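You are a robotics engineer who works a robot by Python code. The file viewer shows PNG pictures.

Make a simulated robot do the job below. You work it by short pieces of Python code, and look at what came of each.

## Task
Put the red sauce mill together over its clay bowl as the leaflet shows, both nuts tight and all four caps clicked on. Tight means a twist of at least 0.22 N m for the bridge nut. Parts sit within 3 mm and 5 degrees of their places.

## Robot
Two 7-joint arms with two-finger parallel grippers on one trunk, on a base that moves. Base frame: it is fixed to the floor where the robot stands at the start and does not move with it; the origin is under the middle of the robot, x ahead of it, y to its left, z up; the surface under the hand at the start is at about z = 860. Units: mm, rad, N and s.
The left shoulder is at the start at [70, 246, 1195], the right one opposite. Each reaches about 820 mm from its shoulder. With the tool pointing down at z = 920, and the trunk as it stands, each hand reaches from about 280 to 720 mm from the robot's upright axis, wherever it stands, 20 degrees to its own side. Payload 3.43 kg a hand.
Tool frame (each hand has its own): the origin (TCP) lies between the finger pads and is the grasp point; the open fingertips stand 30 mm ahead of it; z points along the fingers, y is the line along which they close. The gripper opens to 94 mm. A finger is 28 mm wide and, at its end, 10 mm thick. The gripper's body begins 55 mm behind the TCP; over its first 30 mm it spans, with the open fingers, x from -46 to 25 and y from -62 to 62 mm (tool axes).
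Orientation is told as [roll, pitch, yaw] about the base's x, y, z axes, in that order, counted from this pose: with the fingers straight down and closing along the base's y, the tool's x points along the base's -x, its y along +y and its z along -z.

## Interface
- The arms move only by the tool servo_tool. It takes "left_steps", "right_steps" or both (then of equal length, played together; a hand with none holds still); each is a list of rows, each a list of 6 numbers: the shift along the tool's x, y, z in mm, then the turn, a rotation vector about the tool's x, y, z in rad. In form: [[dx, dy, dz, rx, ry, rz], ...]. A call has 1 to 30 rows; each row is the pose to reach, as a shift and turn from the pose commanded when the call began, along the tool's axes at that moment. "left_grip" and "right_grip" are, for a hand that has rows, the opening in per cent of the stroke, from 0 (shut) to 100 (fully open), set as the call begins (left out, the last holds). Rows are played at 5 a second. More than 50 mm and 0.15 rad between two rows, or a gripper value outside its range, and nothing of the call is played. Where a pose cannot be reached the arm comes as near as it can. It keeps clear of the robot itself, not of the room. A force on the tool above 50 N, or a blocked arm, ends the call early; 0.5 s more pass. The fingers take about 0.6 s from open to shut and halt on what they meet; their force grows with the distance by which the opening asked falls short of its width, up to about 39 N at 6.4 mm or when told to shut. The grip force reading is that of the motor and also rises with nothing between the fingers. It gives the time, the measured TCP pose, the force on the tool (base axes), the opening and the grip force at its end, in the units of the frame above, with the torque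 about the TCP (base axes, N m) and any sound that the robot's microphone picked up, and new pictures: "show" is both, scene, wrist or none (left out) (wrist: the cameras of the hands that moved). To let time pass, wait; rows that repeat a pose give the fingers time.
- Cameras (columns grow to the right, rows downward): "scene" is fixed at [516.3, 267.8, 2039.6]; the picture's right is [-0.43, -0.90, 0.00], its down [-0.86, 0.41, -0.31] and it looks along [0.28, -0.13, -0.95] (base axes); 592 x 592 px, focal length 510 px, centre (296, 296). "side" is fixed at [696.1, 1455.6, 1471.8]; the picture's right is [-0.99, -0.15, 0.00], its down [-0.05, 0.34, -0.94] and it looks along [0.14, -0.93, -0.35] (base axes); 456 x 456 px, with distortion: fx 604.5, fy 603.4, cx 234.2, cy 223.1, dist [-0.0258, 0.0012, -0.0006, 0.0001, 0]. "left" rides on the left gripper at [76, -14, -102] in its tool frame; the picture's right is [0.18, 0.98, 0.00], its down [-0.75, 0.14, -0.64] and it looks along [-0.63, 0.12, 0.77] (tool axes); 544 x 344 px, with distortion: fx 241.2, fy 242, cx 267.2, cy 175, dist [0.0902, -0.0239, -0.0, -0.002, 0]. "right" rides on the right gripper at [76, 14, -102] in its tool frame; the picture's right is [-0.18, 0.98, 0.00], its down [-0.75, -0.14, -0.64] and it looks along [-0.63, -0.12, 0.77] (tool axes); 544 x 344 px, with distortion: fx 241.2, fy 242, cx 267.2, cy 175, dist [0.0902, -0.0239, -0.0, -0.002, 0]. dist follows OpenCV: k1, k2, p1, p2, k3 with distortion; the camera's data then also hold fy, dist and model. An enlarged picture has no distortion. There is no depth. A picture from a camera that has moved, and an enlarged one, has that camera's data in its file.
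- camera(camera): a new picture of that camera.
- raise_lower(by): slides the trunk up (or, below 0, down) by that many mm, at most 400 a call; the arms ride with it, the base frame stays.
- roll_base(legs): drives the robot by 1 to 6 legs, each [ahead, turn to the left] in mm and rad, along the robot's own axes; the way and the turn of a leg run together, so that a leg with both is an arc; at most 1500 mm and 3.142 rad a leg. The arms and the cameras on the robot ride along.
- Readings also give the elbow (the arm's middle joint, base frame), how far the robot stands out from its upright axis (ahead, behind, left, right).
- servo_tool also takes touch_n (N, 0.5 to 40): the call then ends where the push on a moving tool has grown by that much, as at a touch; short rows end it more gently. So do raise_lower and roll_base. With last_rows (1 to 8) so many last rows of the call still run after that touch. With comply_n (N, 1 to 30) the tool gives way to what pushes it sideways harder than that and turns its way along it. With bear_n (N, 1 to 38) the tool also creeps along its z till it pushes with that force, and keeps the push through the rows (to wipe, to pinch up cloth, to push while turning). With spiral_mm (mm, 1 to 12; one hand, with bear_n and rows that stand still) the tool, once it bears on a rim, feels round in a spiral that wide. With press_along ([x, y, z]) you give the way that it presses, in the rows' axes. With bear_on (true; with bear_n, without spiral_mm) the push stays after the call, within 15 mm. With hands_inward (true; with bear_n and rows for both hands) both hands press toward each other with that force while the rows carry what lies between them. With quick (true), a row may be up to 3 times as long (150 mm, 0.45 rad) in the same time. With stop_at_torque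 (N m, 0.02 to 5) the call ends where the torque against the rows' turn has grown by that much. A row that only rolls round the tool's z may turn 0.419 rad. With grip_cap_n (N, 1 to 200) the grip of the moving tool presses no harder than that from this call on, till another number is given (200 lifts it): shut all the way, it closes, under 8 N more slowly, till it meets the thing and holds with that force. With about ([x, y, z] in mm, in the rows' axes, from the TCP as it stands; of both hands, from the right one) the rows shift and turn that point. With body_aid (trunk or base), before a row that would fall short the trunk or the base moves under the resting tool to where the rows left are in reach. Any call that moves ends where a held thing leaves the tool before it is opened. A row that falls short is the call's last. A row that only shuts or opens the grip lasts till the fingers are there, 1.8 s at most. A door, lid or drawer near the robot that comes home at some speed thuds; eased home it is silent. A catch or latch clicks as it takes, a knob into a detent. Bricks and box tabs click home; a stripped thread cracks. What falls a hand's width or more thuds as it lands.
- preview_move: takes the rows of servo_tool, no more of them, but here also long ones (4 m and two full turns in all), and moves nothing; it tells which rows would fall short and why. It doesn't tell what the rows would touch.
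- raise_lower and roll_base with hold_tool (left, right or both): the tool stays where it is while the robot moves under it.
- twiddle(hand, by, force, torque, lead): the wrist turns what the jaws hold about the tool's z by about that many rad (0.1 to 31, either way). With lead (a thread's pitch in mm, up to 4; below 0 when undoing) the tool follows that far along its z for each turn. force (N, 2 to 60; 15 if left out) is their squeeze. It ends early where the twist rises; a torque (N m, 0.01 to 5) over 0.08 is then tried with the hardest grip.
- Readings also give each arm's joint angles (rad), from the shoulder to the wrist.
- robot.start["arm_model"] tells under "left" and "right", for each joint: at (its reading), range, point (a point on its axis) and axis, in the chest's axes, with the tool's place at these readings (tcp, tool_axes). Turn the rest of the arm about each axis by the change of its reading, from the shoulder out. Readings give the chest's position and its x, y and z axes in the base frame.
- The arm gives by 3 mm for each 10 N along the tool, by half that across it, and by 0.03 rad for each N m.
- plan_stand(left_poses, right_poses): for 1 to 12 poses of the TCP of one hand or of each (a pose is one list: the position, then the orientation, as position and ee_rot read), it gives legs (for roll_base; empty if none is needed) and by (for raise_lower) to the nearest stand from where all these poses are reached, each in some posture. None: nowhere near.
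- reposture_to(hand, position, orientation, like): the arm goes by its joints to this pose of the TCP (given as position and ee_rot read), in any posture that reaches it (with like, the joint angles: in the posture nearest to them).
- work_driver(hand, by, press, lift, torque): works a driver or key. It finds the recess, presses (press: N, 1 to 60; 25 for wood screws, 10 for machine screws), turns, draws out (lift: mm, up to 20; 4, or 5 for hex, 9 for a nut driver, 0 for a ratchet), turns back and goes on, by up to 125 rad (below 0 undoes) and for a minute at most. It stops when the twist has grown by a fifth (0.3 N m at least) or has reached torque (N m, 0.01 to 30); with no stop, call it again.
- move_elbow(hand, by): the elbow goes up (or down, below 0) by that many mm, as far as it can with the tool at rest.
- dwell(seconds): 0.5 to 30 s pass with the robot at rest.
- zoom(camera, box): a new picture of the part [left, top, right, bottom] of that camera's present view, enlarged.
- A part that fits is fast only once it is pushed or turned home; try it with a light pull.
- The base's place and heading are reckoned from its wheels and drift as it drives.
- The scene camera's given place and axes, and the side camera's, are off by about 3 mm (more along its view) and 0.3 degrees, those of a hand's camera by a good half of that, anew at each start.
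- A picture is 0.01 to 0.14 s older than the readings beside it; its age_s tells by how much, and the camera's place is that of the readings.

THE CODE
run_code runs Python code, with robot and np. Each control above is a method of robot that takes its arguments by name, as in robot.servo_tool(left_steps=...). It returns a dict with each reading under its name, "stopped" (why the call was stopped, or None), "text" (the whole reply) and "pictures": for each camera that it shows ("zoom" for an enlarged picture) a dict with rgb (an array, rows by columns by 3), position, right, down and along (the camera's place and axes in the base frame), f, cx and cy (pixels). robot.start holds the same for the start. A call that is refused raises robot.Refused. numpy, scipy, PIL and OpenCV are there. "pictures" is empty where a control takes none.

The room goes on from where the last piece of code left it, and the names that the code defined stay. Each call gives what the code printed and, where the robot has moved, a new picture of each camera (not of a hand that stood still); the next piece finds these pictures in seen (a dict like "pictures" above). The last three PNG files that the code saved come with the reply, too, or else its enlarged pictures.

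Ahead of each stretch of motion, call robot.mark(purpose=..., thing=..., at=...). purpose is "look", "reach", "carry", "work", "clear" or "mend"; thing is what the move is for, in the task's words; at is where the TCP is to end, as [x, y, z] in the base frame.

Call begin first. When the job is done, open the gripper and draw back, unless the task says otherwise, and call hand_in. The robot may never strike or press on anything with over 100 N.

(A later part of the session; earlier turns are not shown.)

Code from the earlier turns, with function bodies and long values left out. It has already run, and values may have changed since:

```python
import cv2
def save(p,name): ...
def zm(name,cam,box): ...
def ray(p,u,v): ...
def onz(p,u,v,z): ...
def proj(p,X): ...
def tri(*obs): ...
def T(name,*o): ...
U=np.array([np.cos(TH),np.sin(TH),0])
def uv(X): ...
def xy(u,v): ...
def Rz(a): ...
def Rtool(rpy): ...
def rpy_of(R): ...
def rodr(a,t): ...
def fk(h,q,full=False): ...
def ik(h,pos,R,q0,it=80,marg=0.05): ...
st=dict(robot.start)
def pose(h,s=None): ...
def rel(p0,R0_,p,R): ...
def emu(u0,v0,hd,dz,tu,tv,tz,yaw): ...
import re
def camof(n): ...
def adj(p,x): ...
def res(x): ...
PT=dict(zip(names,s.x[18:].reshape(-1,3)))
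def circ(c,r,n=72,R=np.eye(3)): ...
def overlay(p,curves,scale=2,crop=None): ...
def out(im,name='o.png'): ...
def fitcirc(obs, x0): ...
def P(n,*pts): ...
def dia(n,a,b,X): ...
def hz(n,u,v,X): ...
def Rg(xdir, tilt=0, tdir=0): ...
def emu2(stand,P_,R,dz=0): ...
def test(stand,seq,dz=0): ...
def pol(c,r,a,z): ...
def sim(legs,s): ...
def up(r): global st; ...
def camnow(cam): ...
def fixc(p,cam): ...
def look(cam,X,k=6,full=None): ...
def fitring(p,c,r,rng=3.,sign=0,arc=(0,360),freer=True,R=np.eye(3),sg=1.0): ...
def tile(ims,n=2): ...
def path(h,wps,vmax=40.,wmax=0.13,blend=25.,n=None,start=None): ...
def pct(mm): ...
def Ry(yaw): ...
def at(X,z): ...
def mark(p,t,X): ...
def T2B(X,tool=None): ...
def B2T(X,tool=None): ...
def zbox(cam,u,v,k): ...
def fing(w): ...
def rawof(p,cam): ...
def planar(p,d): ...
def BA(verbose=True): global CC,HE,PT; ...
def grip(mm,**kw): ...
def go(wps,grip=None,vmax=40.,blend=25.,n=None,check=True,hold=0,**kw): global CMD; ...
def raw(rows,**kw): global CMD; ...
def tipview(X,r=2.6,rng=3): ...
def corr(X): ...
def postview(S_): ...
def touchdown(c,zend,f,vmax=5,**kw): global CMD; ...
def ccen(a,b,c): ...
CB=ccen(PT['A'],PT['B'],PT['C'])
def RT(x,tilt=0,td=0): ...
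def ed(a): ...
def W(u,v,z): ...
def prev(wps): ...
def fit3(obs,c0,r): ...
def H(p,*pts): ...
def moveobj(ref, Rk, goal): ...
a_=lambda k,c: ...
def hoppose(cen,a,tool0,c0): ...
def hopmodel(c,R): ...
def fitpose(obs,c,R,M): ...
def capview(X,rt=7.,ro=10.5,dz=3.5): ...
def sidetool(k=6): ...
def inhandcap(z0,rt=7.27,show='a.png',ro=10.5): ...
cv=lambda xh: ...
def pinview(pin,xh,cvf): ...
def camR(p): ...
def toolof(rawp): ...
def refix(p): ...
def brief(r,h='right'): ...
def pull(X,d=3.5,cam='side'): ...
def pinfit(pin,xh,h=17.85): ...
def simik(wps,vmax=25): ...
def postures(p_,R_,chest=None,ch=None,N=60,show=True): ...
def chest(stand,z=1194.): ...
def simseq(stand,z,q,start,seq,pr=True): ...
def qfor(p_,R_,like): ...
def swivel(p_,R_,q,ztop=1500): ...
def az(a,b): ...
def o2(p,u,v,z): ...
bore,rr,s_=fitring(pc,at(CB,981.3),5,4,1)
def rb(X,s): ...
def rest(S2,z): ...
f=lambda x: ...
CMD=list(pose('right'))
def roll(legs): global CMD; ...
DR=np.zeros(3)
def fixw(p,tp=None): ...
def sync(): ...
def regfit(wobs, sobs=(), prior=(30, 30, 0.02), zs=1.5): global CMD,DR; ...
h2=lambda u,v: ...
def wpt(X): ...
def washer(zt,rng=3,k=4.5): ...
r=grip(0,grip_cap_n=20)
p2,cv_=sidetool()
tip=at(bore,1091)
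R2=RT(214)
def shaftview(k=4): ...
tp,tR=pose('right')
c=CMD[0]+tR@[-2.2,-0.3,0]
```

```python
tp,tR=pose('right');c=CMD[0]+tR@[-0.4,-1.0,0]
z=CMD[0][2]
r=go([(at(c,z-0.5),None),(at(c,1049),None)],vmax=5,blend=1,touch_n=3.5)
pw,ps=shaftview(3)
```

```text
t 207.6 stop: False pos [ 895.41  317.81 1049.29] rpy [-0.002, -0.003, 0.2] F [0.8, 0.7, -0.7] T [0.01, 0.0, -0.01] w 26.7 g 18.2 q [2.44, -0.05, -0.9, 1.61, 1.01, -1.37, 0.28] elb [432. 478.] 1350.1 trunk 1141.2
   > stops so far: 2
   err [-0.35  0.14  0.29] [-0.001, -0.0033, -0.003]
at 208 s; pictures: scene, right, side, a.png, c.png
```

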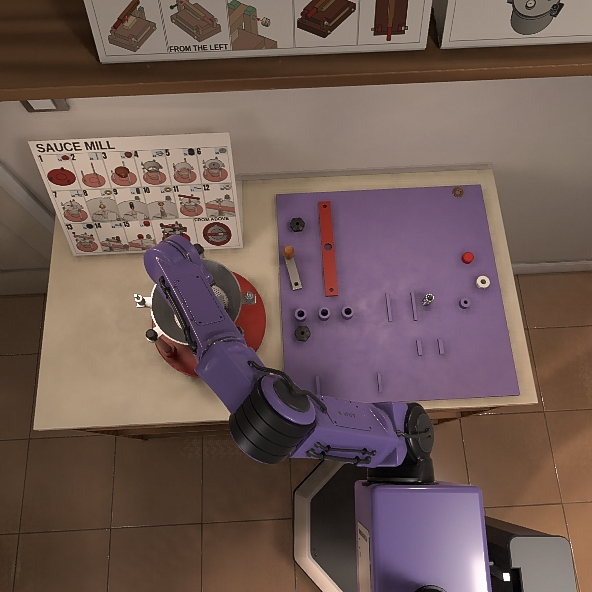

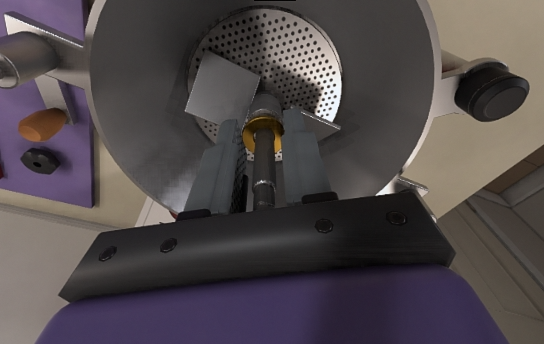

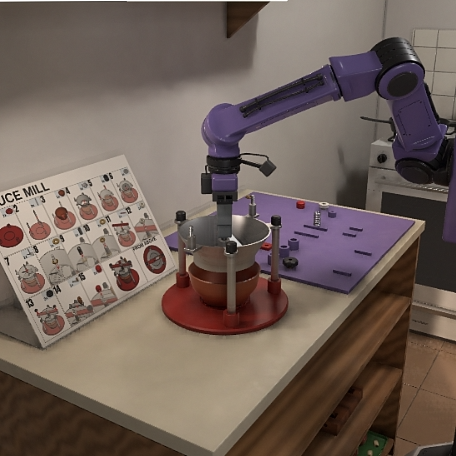

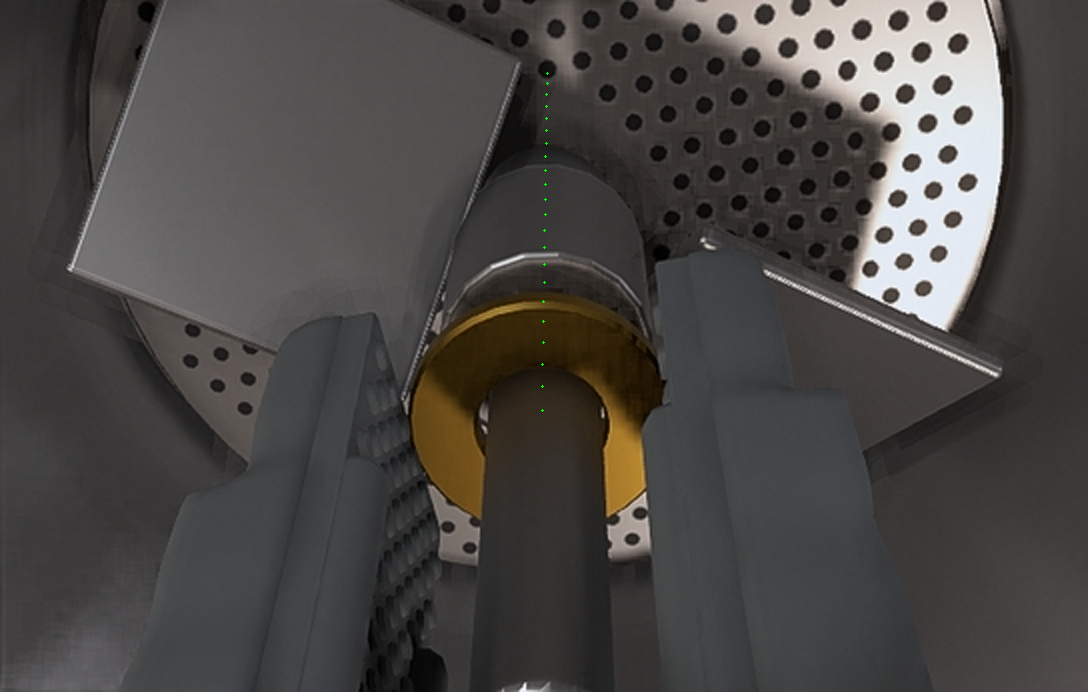

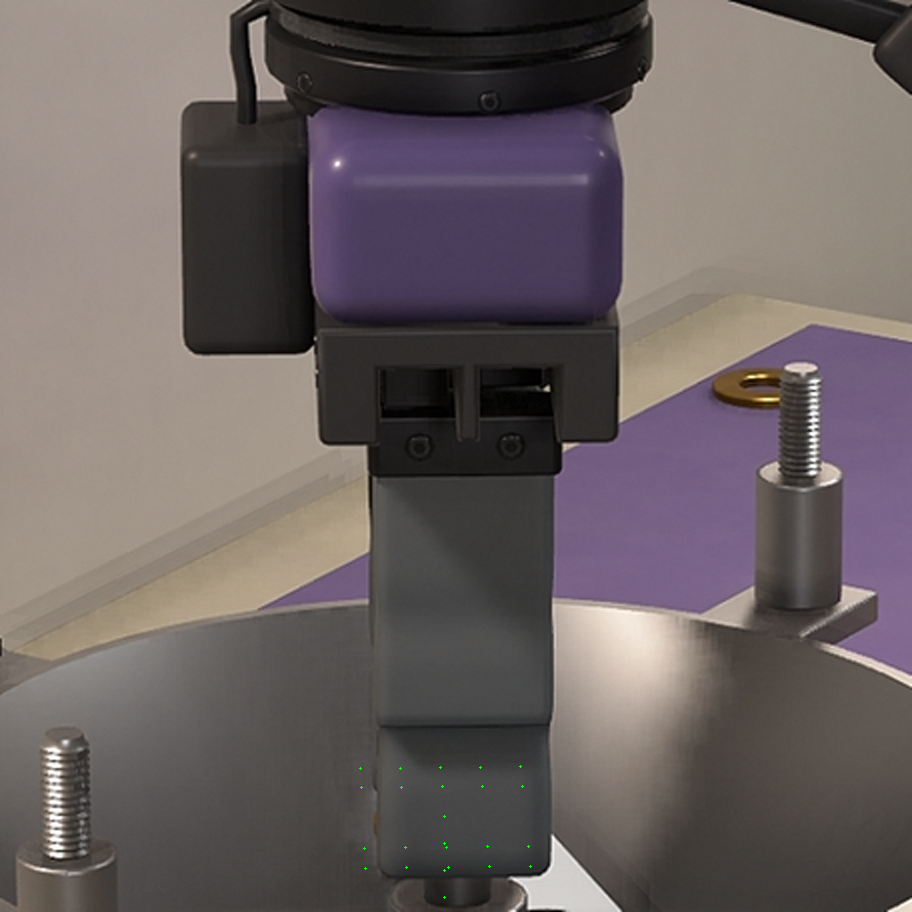

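```python
def brief(r,h='right'):
    sync();r={**r,'right_position':st['right_position'],'right_ee_rot':st['right_ee_rot']}
    print('t',r['t'],'stop:',bool(r['stopped']),'pos',np.array(r[h+'_position']),'rpy',np.round(r[h+'_ee_rot'],3).tolist(),'F',r[h+'_ft_force'],'T',r[h+'_wrist_torque'],'w',r[h+'_width'],'g',r[h+'_grasp_force'],'q',np.round(r[h+'_joint angles'],2).tolist(),'elb',uv(r[h+'_elbow']).round(0),r[h+'_elbow'][2],'trunk',r['chest position'][2])
    for l in r['text'].split('\n'):
        if l.strip() and not re.match(r'(t:|left_|right_|trunk travel|robot x|stands out|chest |left joints|right joints|stops so far: 2)',l): print('   >',l)
mark('clear','washer',at(CMD[0],1140))
grip(38)
sp=PT['spring']
mark('reach','spring',at(sp,910))
go([(at(CMD[0],1148),None),(W(770,420,1140),RT(212)),(W(770,220,1020),RT(208)),(at(sp,985),RT(205)),(at(sp,950),None)],blend=20)
p=look('right',at(sp,895),4.5);c,rr,s_=fitring(p,sp,9.2,6,0);print(c-sp,rr,s_,B2T(c))
out(overlay(p,[circ(c,rr,36),circ(at(c,867.5),rr,36)],2),'a.png')
p2,cv_=sidetool();out(overlay(p2,cv_+[circ(sp,9.2,24),circ(at(sp,866.8),9.2,24)],2),'c.png')
pc=look('scene',at(CB,1010),6);out(pc['rgb'],'b.png')
```

```text
t 209.0 stop: False pos [ 895.57  318.05 1048.88] rpy [-0.001, -0.002, 0.2] F [0.8, 0.5, -0.2] T [0.02, -0.02, -0.03] w 37.5 g 0.1 q [2.43, -0.06, -0.92, 1.61, 1.03, -1.38, 0.27] elb [428. 480.] 1347.4 trunk 1139.4
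t 213.6 stop: False pos [ 707.96 -167.26  952.65] rpy [0.001, 0.005, 0.05] F [0.7, -0.4, -1.1] T [0.0, 0.02, -0.03] w 37.5 g 0.1 q [2.66, 0.59, -1.96, 2.18, 1.2, -1.01, -1.37] elb [600. 360.] 1345.0 trunk 1139.2
   err [-1.48  0.43  2.65] [0.0004, 0.0051, 0.0038]
[2.81 0.77 0.  ] 9.186407236225552 0.7489413538467752 [-4.54  0.1  47.4 ]
at 214 s; pictures: scene, right, side, a.png, c.png, b.png
```

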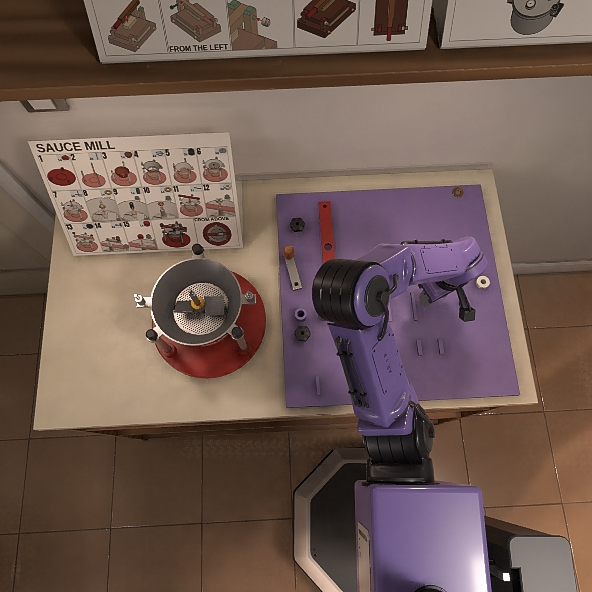

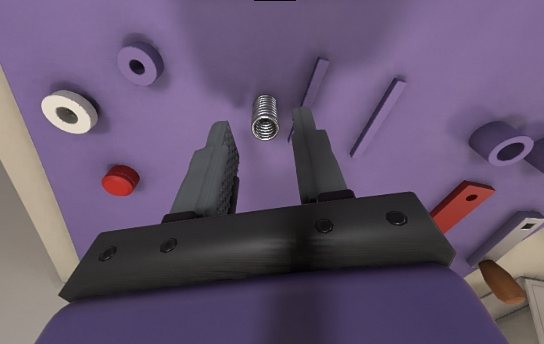

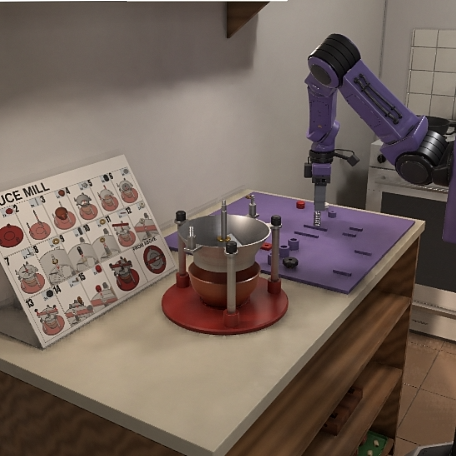

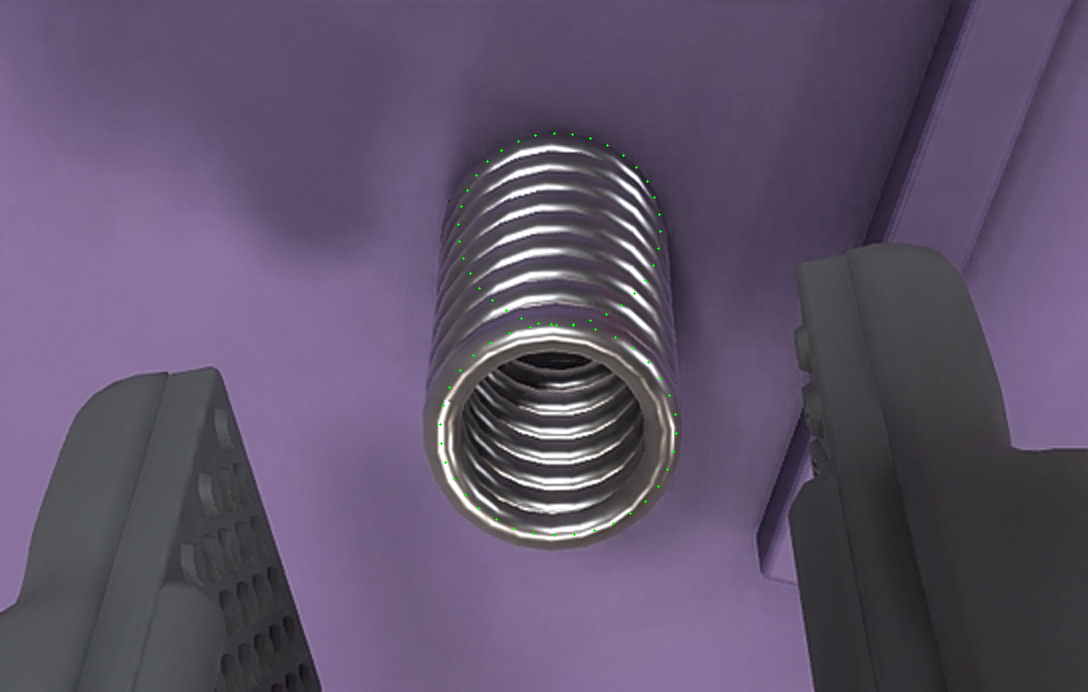

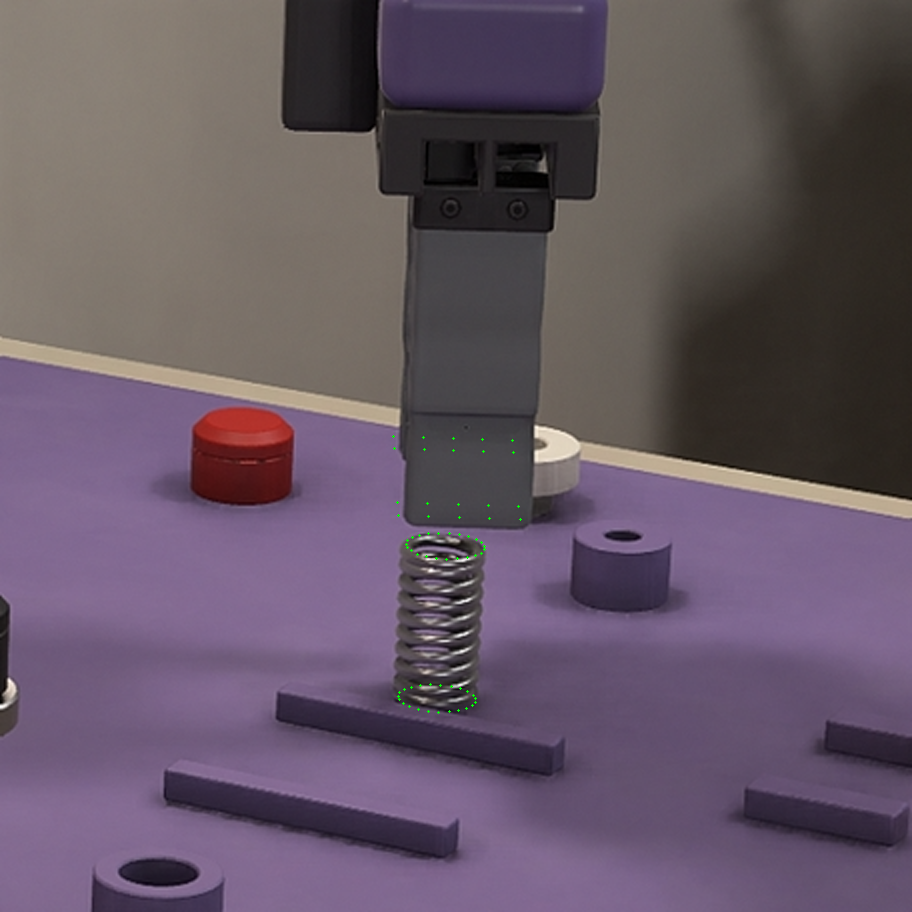

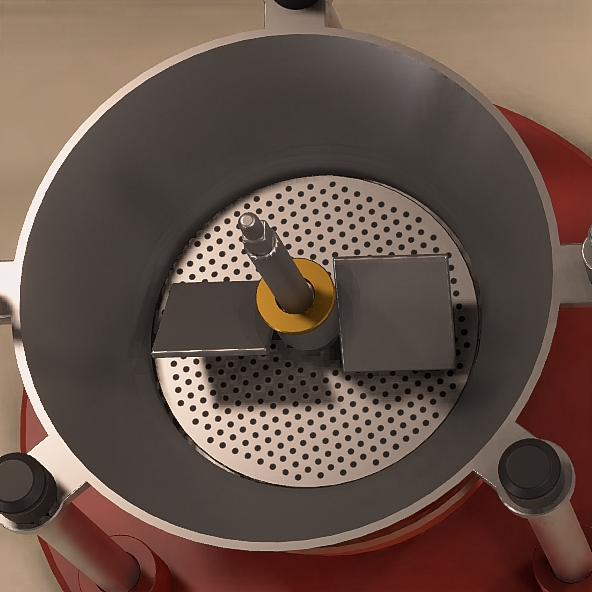

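```python
tp,tR=pose('right');t=CMD[0]+tR@[-4.5,-0.4,0]+[0,0,-38.5]
go([(at(t,t[2]+30),None),(t,None)],vmax=14,blend=5)
grip(0,grip_cap_n=15)
tp,tR=pose('right');zs=tp[2]-1.8-905
p=look('right',T2B([0,0,zs+12])[0],4);c,rr,s_=fitring(p,T2B([0,0,zs])[0],7.0,3,1,R=tR);xsp=B2T(c);print('in hand',xsp,rr,s_)
out(overlay(p,[circ(c,rr,36,tR),circ(c,10,36,tR),T2B(circ(xsp+[0,0,37],10,36))],2),'b.png')
R2=RT(214);t=at(tip+[2,-1,0],0)-R2@[xsp[0],0,0]
mark('carry','spring',at(t,1053))
go([(at(CMD[0],975),None),(W(770,230,1040),RT(208)),(W(770,430,1165),RT(212)),(at(t,1165),R2),(at(t,1149),None)],blend=20)
pw,ps=shaftview()
```

```text
t 215.1 stop: False pos [ 712.14 -167.61  913.13] rpy [0.0, 0.005, 0.05] F [0.5, 0.1, -0.4] T [-0.01, 0.0, 0.0] w 37.5 g 0.1 q [2.67, 0.69, -1.89, 2.15, 1.28, -0.91, -1.45] elb [623. 353.] 1329.5 trunk 1139.5
   err [-1.82  0.25  1.66] [-0.0001, 0.0053, 0.0037]
t 216.6 stop: False pos [ 712.82 -166.75  910.75] rpy [-0.004, 0.002, 0.049] F [-0.2, -1.0, 0.4] T [0.02, 0.04, 0.02] w 19.9 g 15.2 q [2.68, 0.69, -1.89, 2.16, 1.28, -0.9, -1.46] elb [622. 349.] 1331.3 trunk 1139.5
in hand [1.9  0.18 3.95] 7.33858371802298 0.5474911643229895
t 220.9 stop: False pos [ 896.19  318.28 1147.77] rpy [-0.005, -0.002, 0.202] F [-0.6, 0.1, 0.8] T [-0.01, 0.03, 0.0] w 19.5 g 15.5 q [2.34, -0.17, -1.22, 1.44, 1.38, -1.84, 0.38] elb [404. 493.] 1334.6 trunk 1138.8
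   err [-0.62  0.46 -1.23] [-0.0047, -0.003, -0.0009]
at 221 s; pictures: scene, right, side, b.png, a.png, c.png
```

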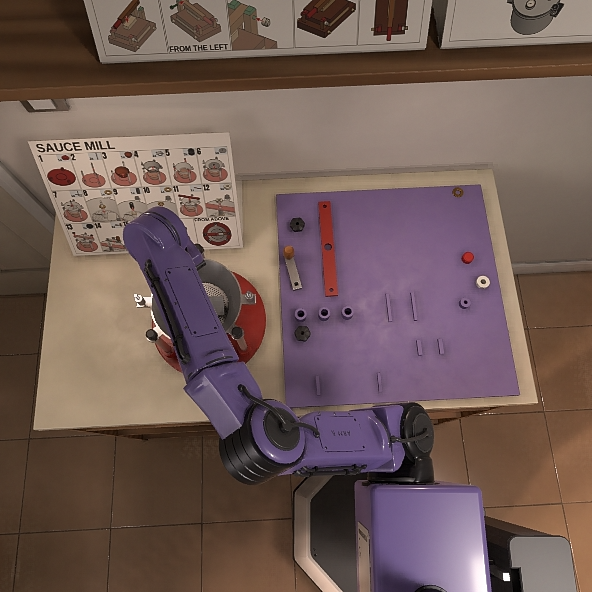

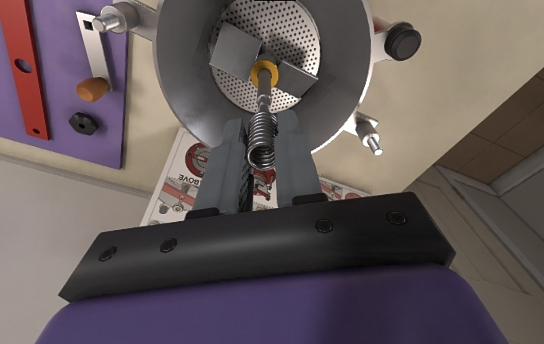

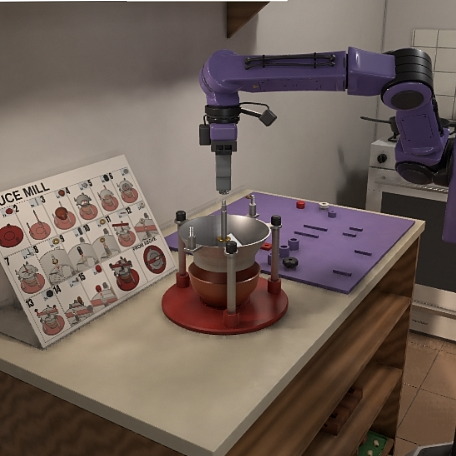

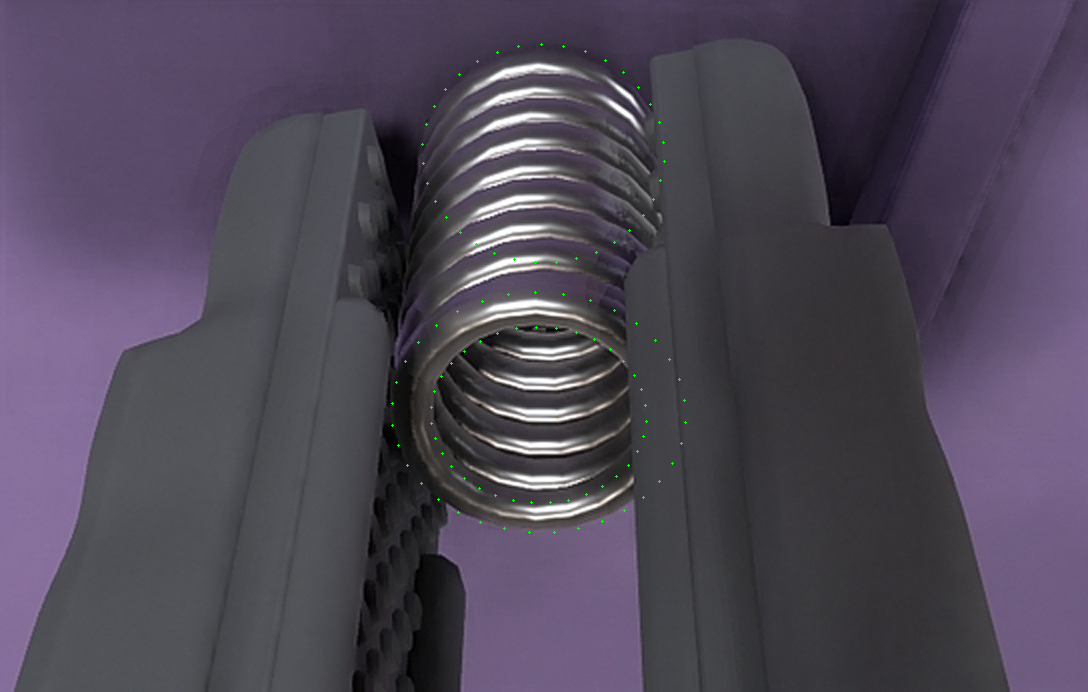

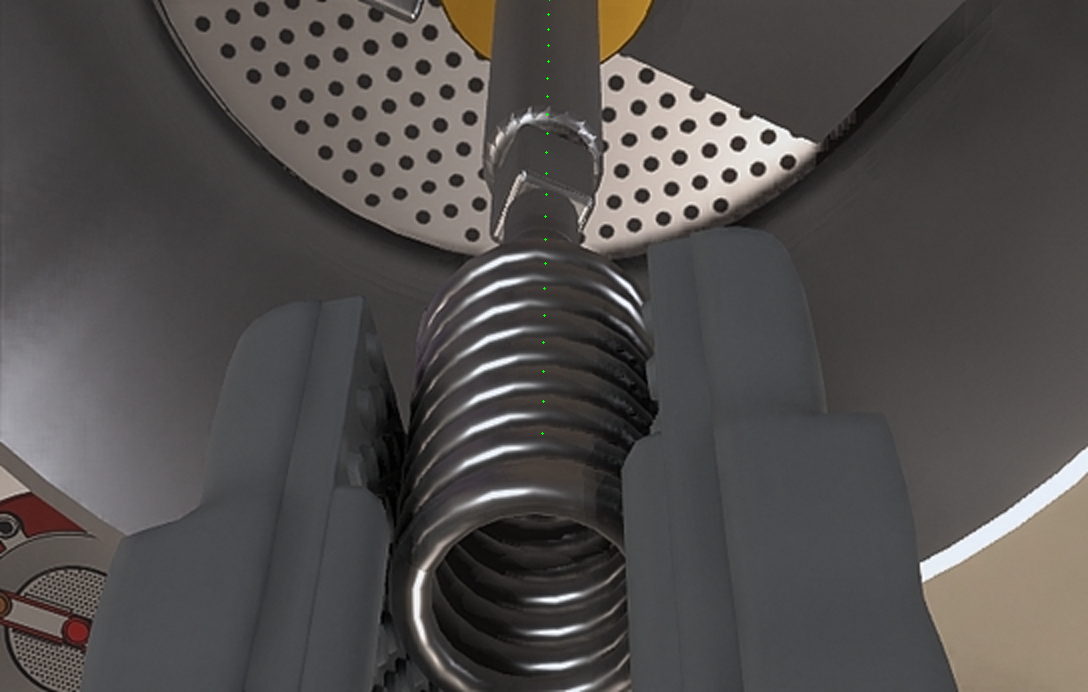

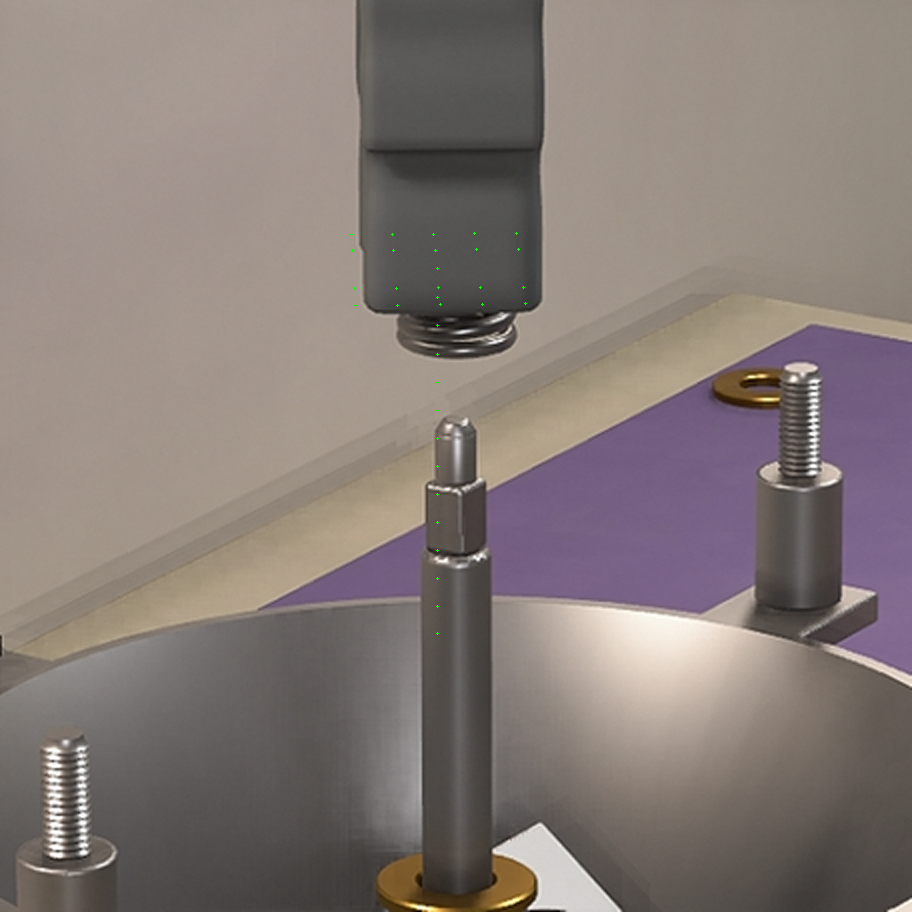

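```python
r=go([(at(CMD[0],1044),None)],vmax=5,touch_n=3.5)
pw,ps=shaftview(3)
```

```text
t 226.2 stop: True pos [ 895.53  317.66 1051.78] rpy [-0.006, 0.001, 0.202] F [0.9, 0.5, 1.4] T [0.03, -0.03, 0.01] w 19.5 g 15.5 q [2.18, -0.2, -1.19, 1.6, 1.44, -1.61, 0.18] elb [394. 521.] 1299.4 trunk 1139.5
   > stopped in row 24 (right hand): the force on the tool changed by as much as was asked; the commanded pose now lies on the row's line, as far along as the tool got
   (cmd rebased)
at 226 s; pictures: scene, right, side, a.png, c.png
```

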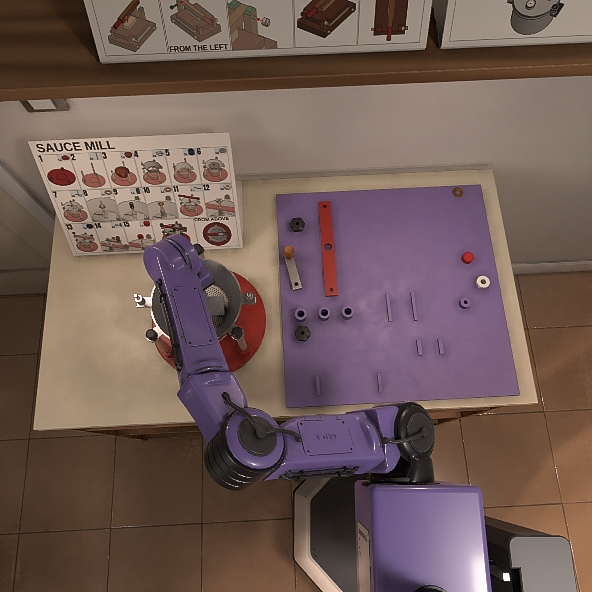

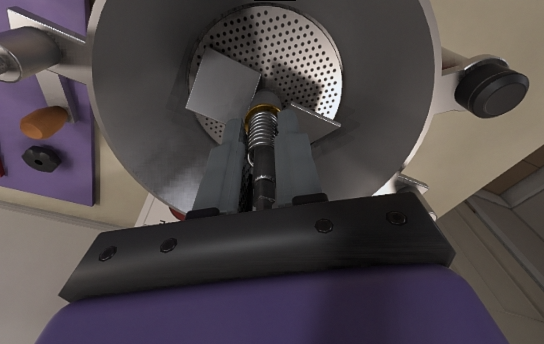

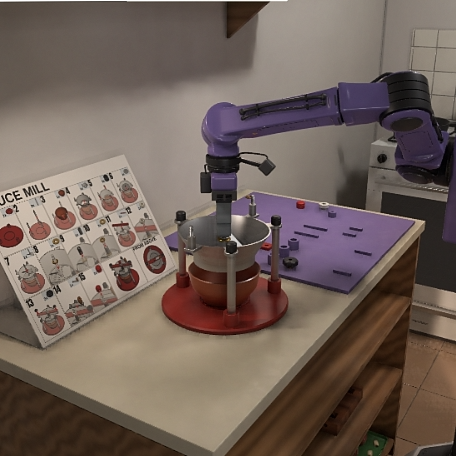

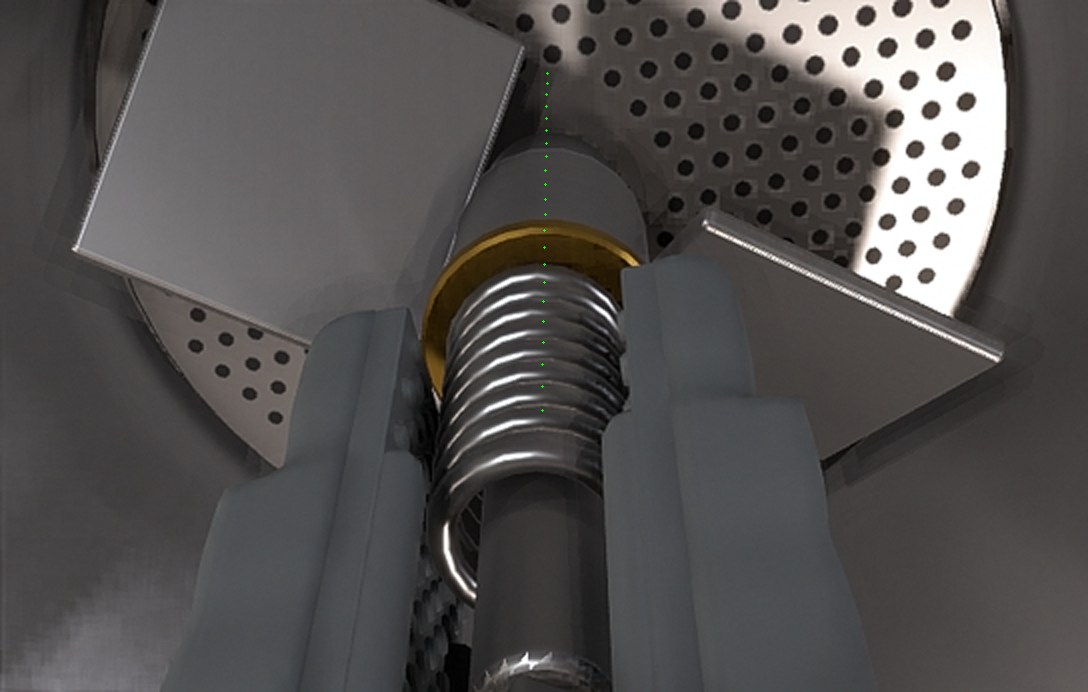

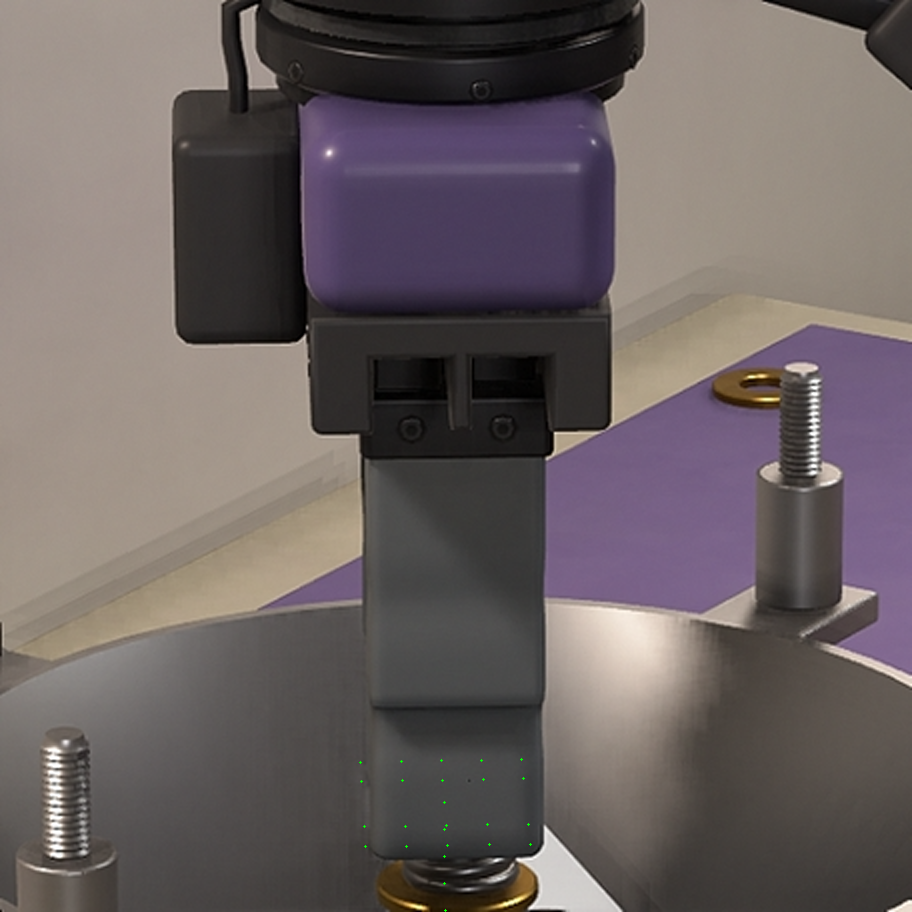

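```python
print(pose('right'), CMD, DR)
```

```text
(array([ 895.53,  317.66, 1051.78]), array([[-0.98, -0.2 ,  0.  ],
       [-0.2 ,  0.98, -0.01],
       [ 0.  , -0.01, -1.  ]])) [array([ 895.53,  317.66, 1051.78]), array([[-0.98, -0.2 ,  0.  ],
       [-0.2 ,  0.98, -0.01],
       [ 0.  , -0.01, -1.  ]])] [ -1.6  -10.79  -0.02]
at 226 s; pictures: none, as the robot has not moved
```

```python
out(camnow('scene')['rgb'].astype(np.uint8),'a.png'); out(cv2.resize(camnow('side')['rgb'].astype(np.uint8),None,fx=2,fy=2),'b.png')
```

```text
at 226 s; pictures: a.png, b.png
```

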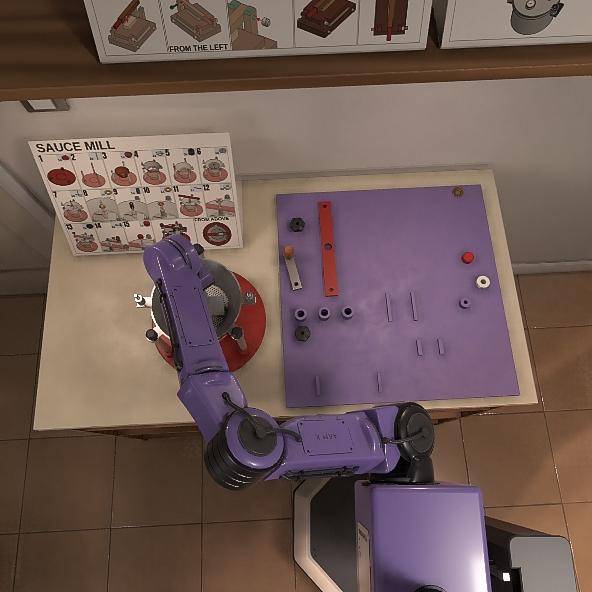

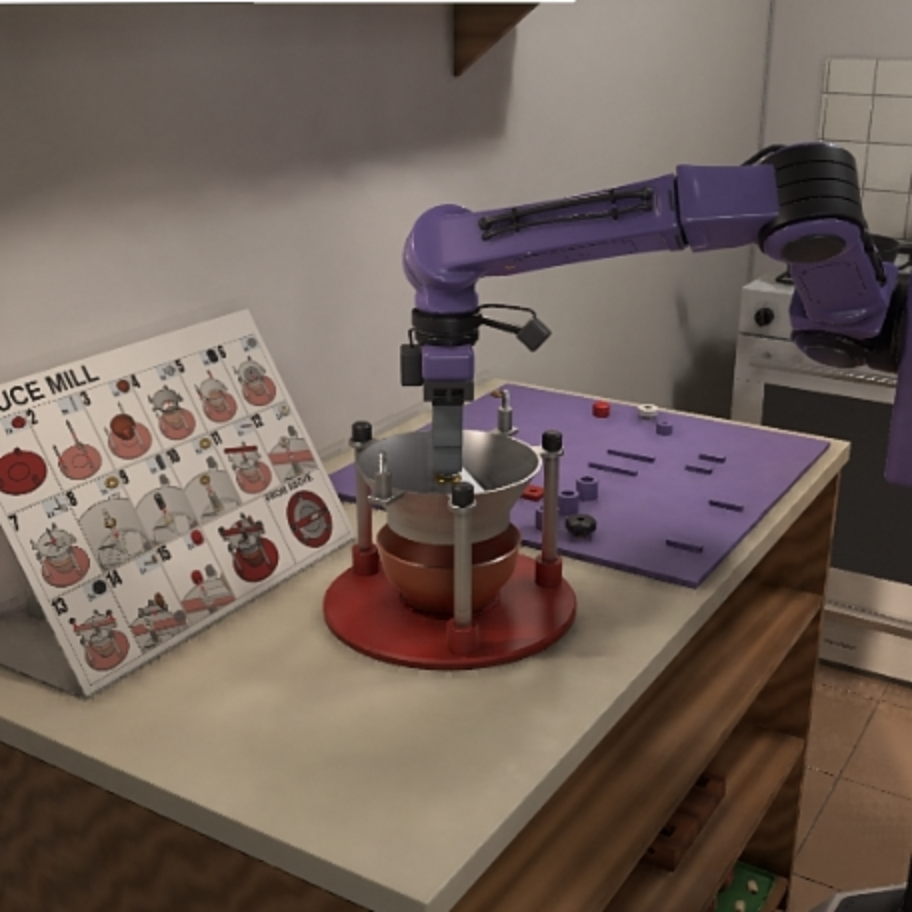

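```python
mark('clear','spring',at(CMD[0],1145))
grip(42)
go([(at(CMD[0],1145),None)],vmax=30)
pw=look('right',at(bore,1040),3);ps=look('side',at(bore,1045),5)
out(overlay(pw,[],2),'a.png');out(overlay(ps,[],2),'b.png')
```

```text
t 226.7 stop: False pos [ 895.62  317.73 1051.57] rpy [-0.006, 0.001, 0.202] F [0.1, 0.2, -0.1] T [0.0, 0.03, 0.0] w 41.9 g 0.0 q [2.18, -0.2, -1.19, 1.6, 1.44, -1.61, 0.18] elb [394. 521.] 1299.4 trunk 1139.5
t 228.4 stop: False pos [ 895.82  319.17 1143.72] rpy [-0.004, -0.0, 0.202] F [0.3, -0.1, -0.6] T [0.05, 0.0, -0.03] w 41.9 g 0.1 q [2.34, -0.17, -1.21, 1.46, 1.37, -1.82, 0.37] elb [400. 490.] 1333.3 trunk 1139.6
   err [ 0.29  1.51 -1.28] [0.0015, -0.0005, -0.0004]
at 228 s; pictures: scene, right, side, a.png, b.png
```

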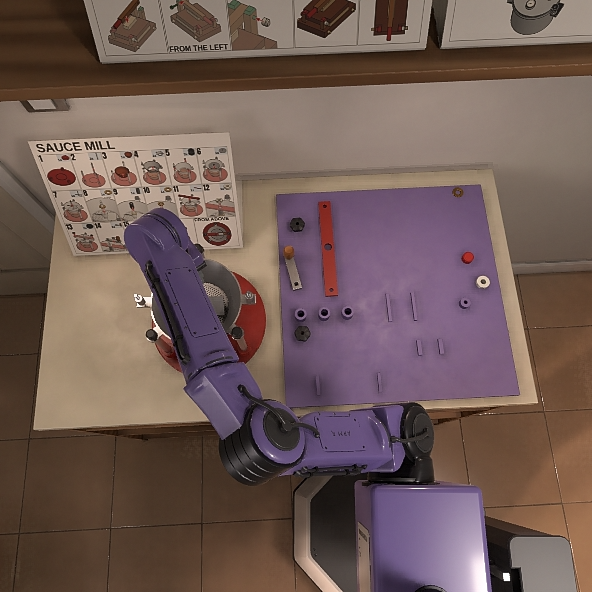

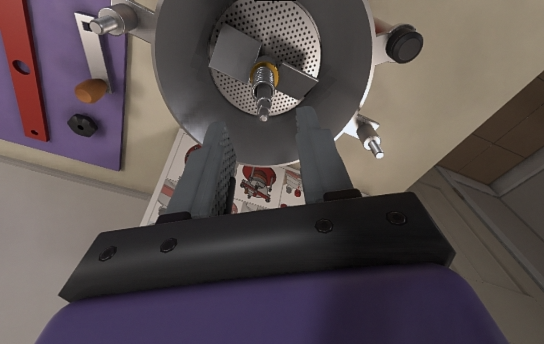

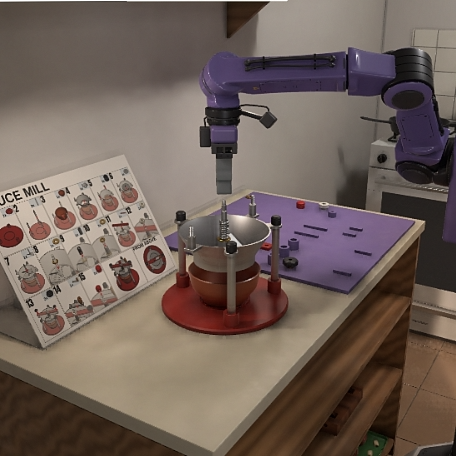

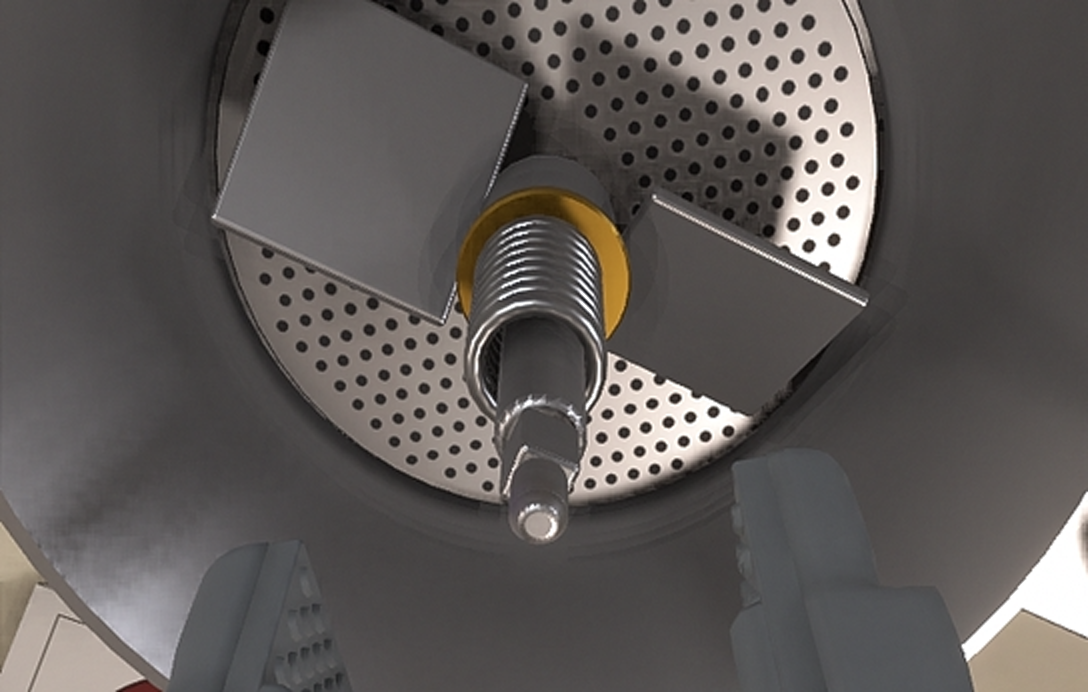

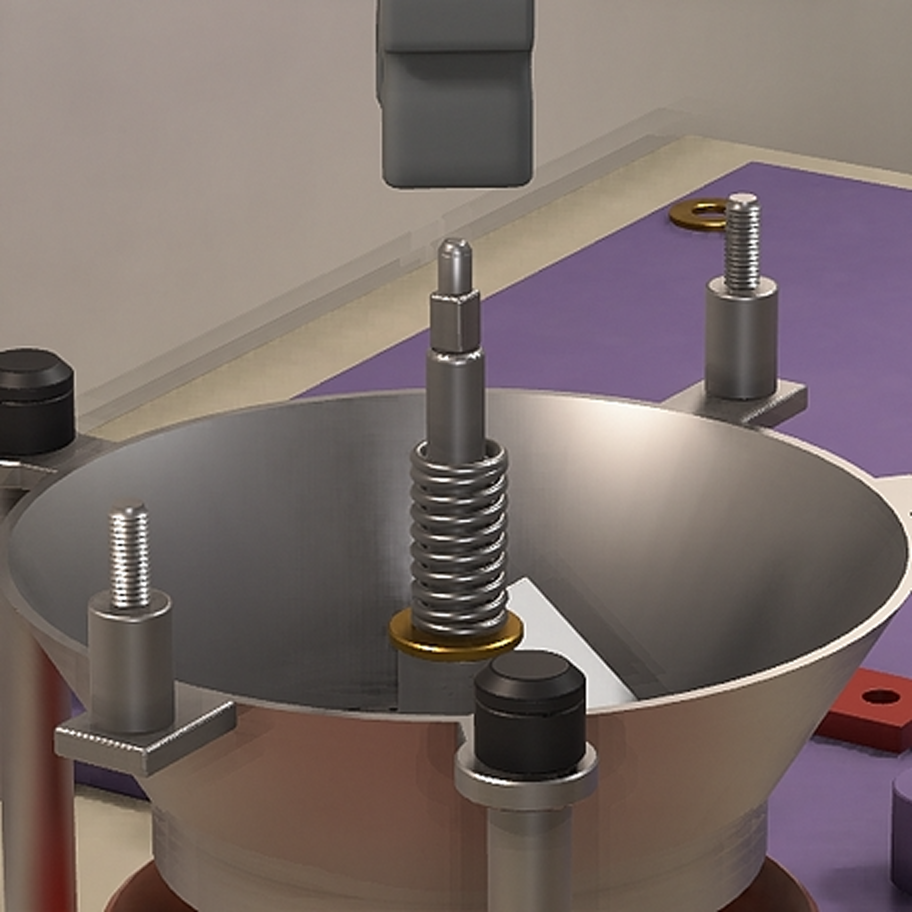

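```python
wr=PT['wR']
prev([(W(820,350,1100),RT(200)),(W(940,80,960),RT(180)),(at(wr,897),RT(175))])
print(st['robot x, y, heading'], uv(wpt(st['chest position'])), [k for k in st.keys()])
p=zbox('scene',458,192,6);out(overlay(p,[circ(at(wr,869.6),14,24)],1),'a.png')
```

```text
right hand would fall short: row 3 (row 3: the arm is stretched; short by 41.0 mm and 0.035 rad; no clear posture reaches the last pose from here; it does with the tool turned by [-0.227, -0.471, 0.0] rad about the base axes; with body_aid the robot looks for a place from which the rows are in reach)
[234.7, 137.4, 1.142] [162.71 217.31] ['stopped', 'text', 't', 'left_position', 'left_ee_rot', 'left_ft_force', 'left_wrist_torque', 'left_width', 'left_grasp_force', 'left_joint angles', 'left_elbow', 'right_position', 'right_ee_rot', 'right_ft_force', 'right_wrist_torque', 'right_width', 'right_grasp_force', 'right_joint angles', 'right_elbow', 'trunk travel left (down, up)', 'robot x, y, heading', 'stands out', 'chest position', 'chest axes', 'pictures', 'arm_model', "left joints allow a turn about the tool's z of", "right joints allow a turn about the tool's z of", 'left_mean force', 'right_mean force', 'stopped in row 12 (right hand)', 'stopped in row 11 (right hand)', 'stopped in row 7 (right hand)', 'stopped in row 10 (right hand)', 'heard', 'right hand out of reach, approached as far as the arm can', 'stopped in row 9 (right hand)', 'stops so far', 'stopped in leg 2', 'stopped in leg 1', 'stopped in row 24 (right hand)']
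at 228 s; pictures: scene, side, a.png
```

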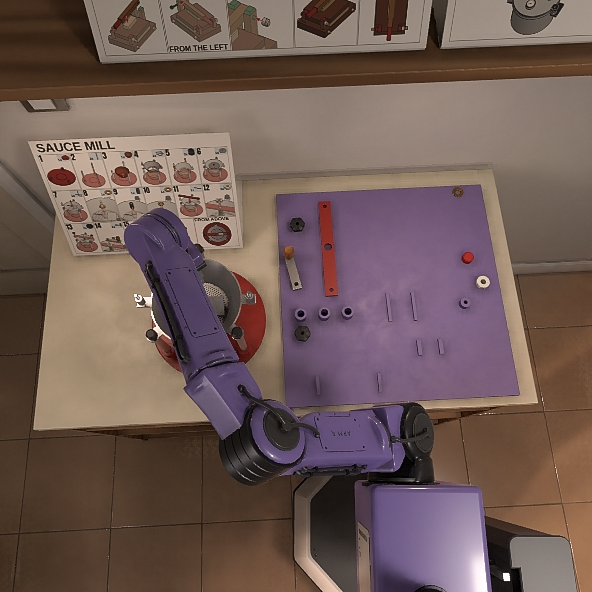

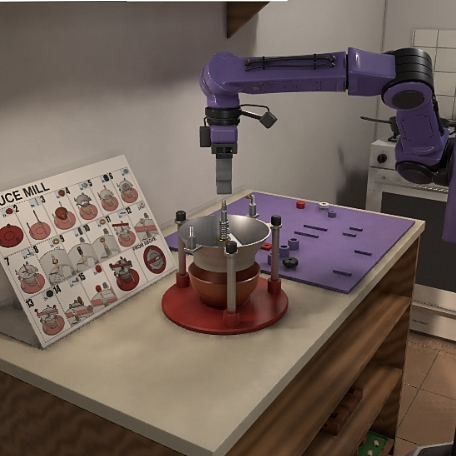

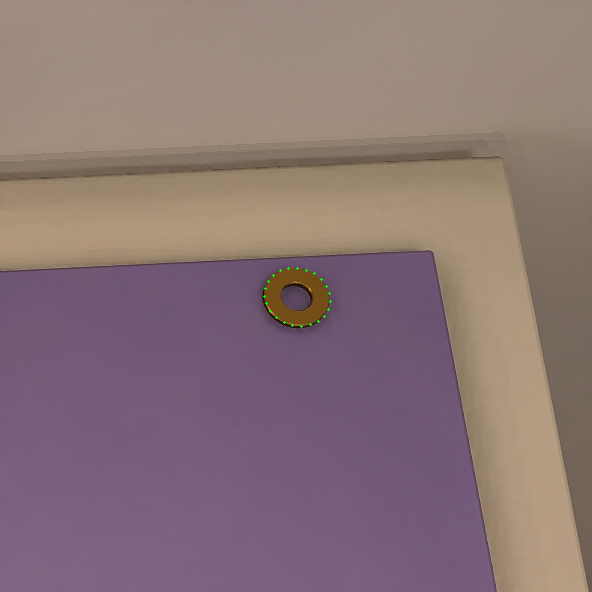

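```python
mark('reach','second washer',at(wr,925))
roll([[-45,0],[0,-0.40]])
print(uv(pose('right')[0]))
pw=fixw(camnow('right'));ps,cs=sidetool(6)
marks=[circ(at(PT[k],z),r,24) for k,z,r in(('brM',874.3,9.65),('brF',874.3,4.75),('brN',874.3,4.75),('crH',877.6,5),('nutN',887,5))]
out(overlay(pw,marks,2),'a.png');out(overlay(ps,cs,2),'b.png');print(PT.keys())
```

```text
t 230.9 stop: False pos [ 893.14    2.6  1142.64] rpy [-0.001, 0.002, -0.202] F [-0.2, 0.1, -0.8] T [0.05, 0.0, 0.02] w 41.9 g 0.1 q [2.32, -0.18, -1.23, 1.45, 1.4, -1.84, 0.37] elb [490. 338.] 1331.6 trunk 1140.8
[163.88 168.62] 64.47066072728991
[825.01 342.15]
dict_keys(['p1t', 'p2t', 'p3t', 'A', 'B', 'C', 'nutN', 'capN', 'nutF', 'brM', 'brF', 'brN', 'crH', 'studL', 'studR', 'earL', 'earR', 'earN', 'rot', 'spacer', 'red', 'cap3', 'cap2', 'spring', 'sieve', 'wL', 'wR'])
at 231 s; pictures: scene, right, left, side, a.png, b.png
```

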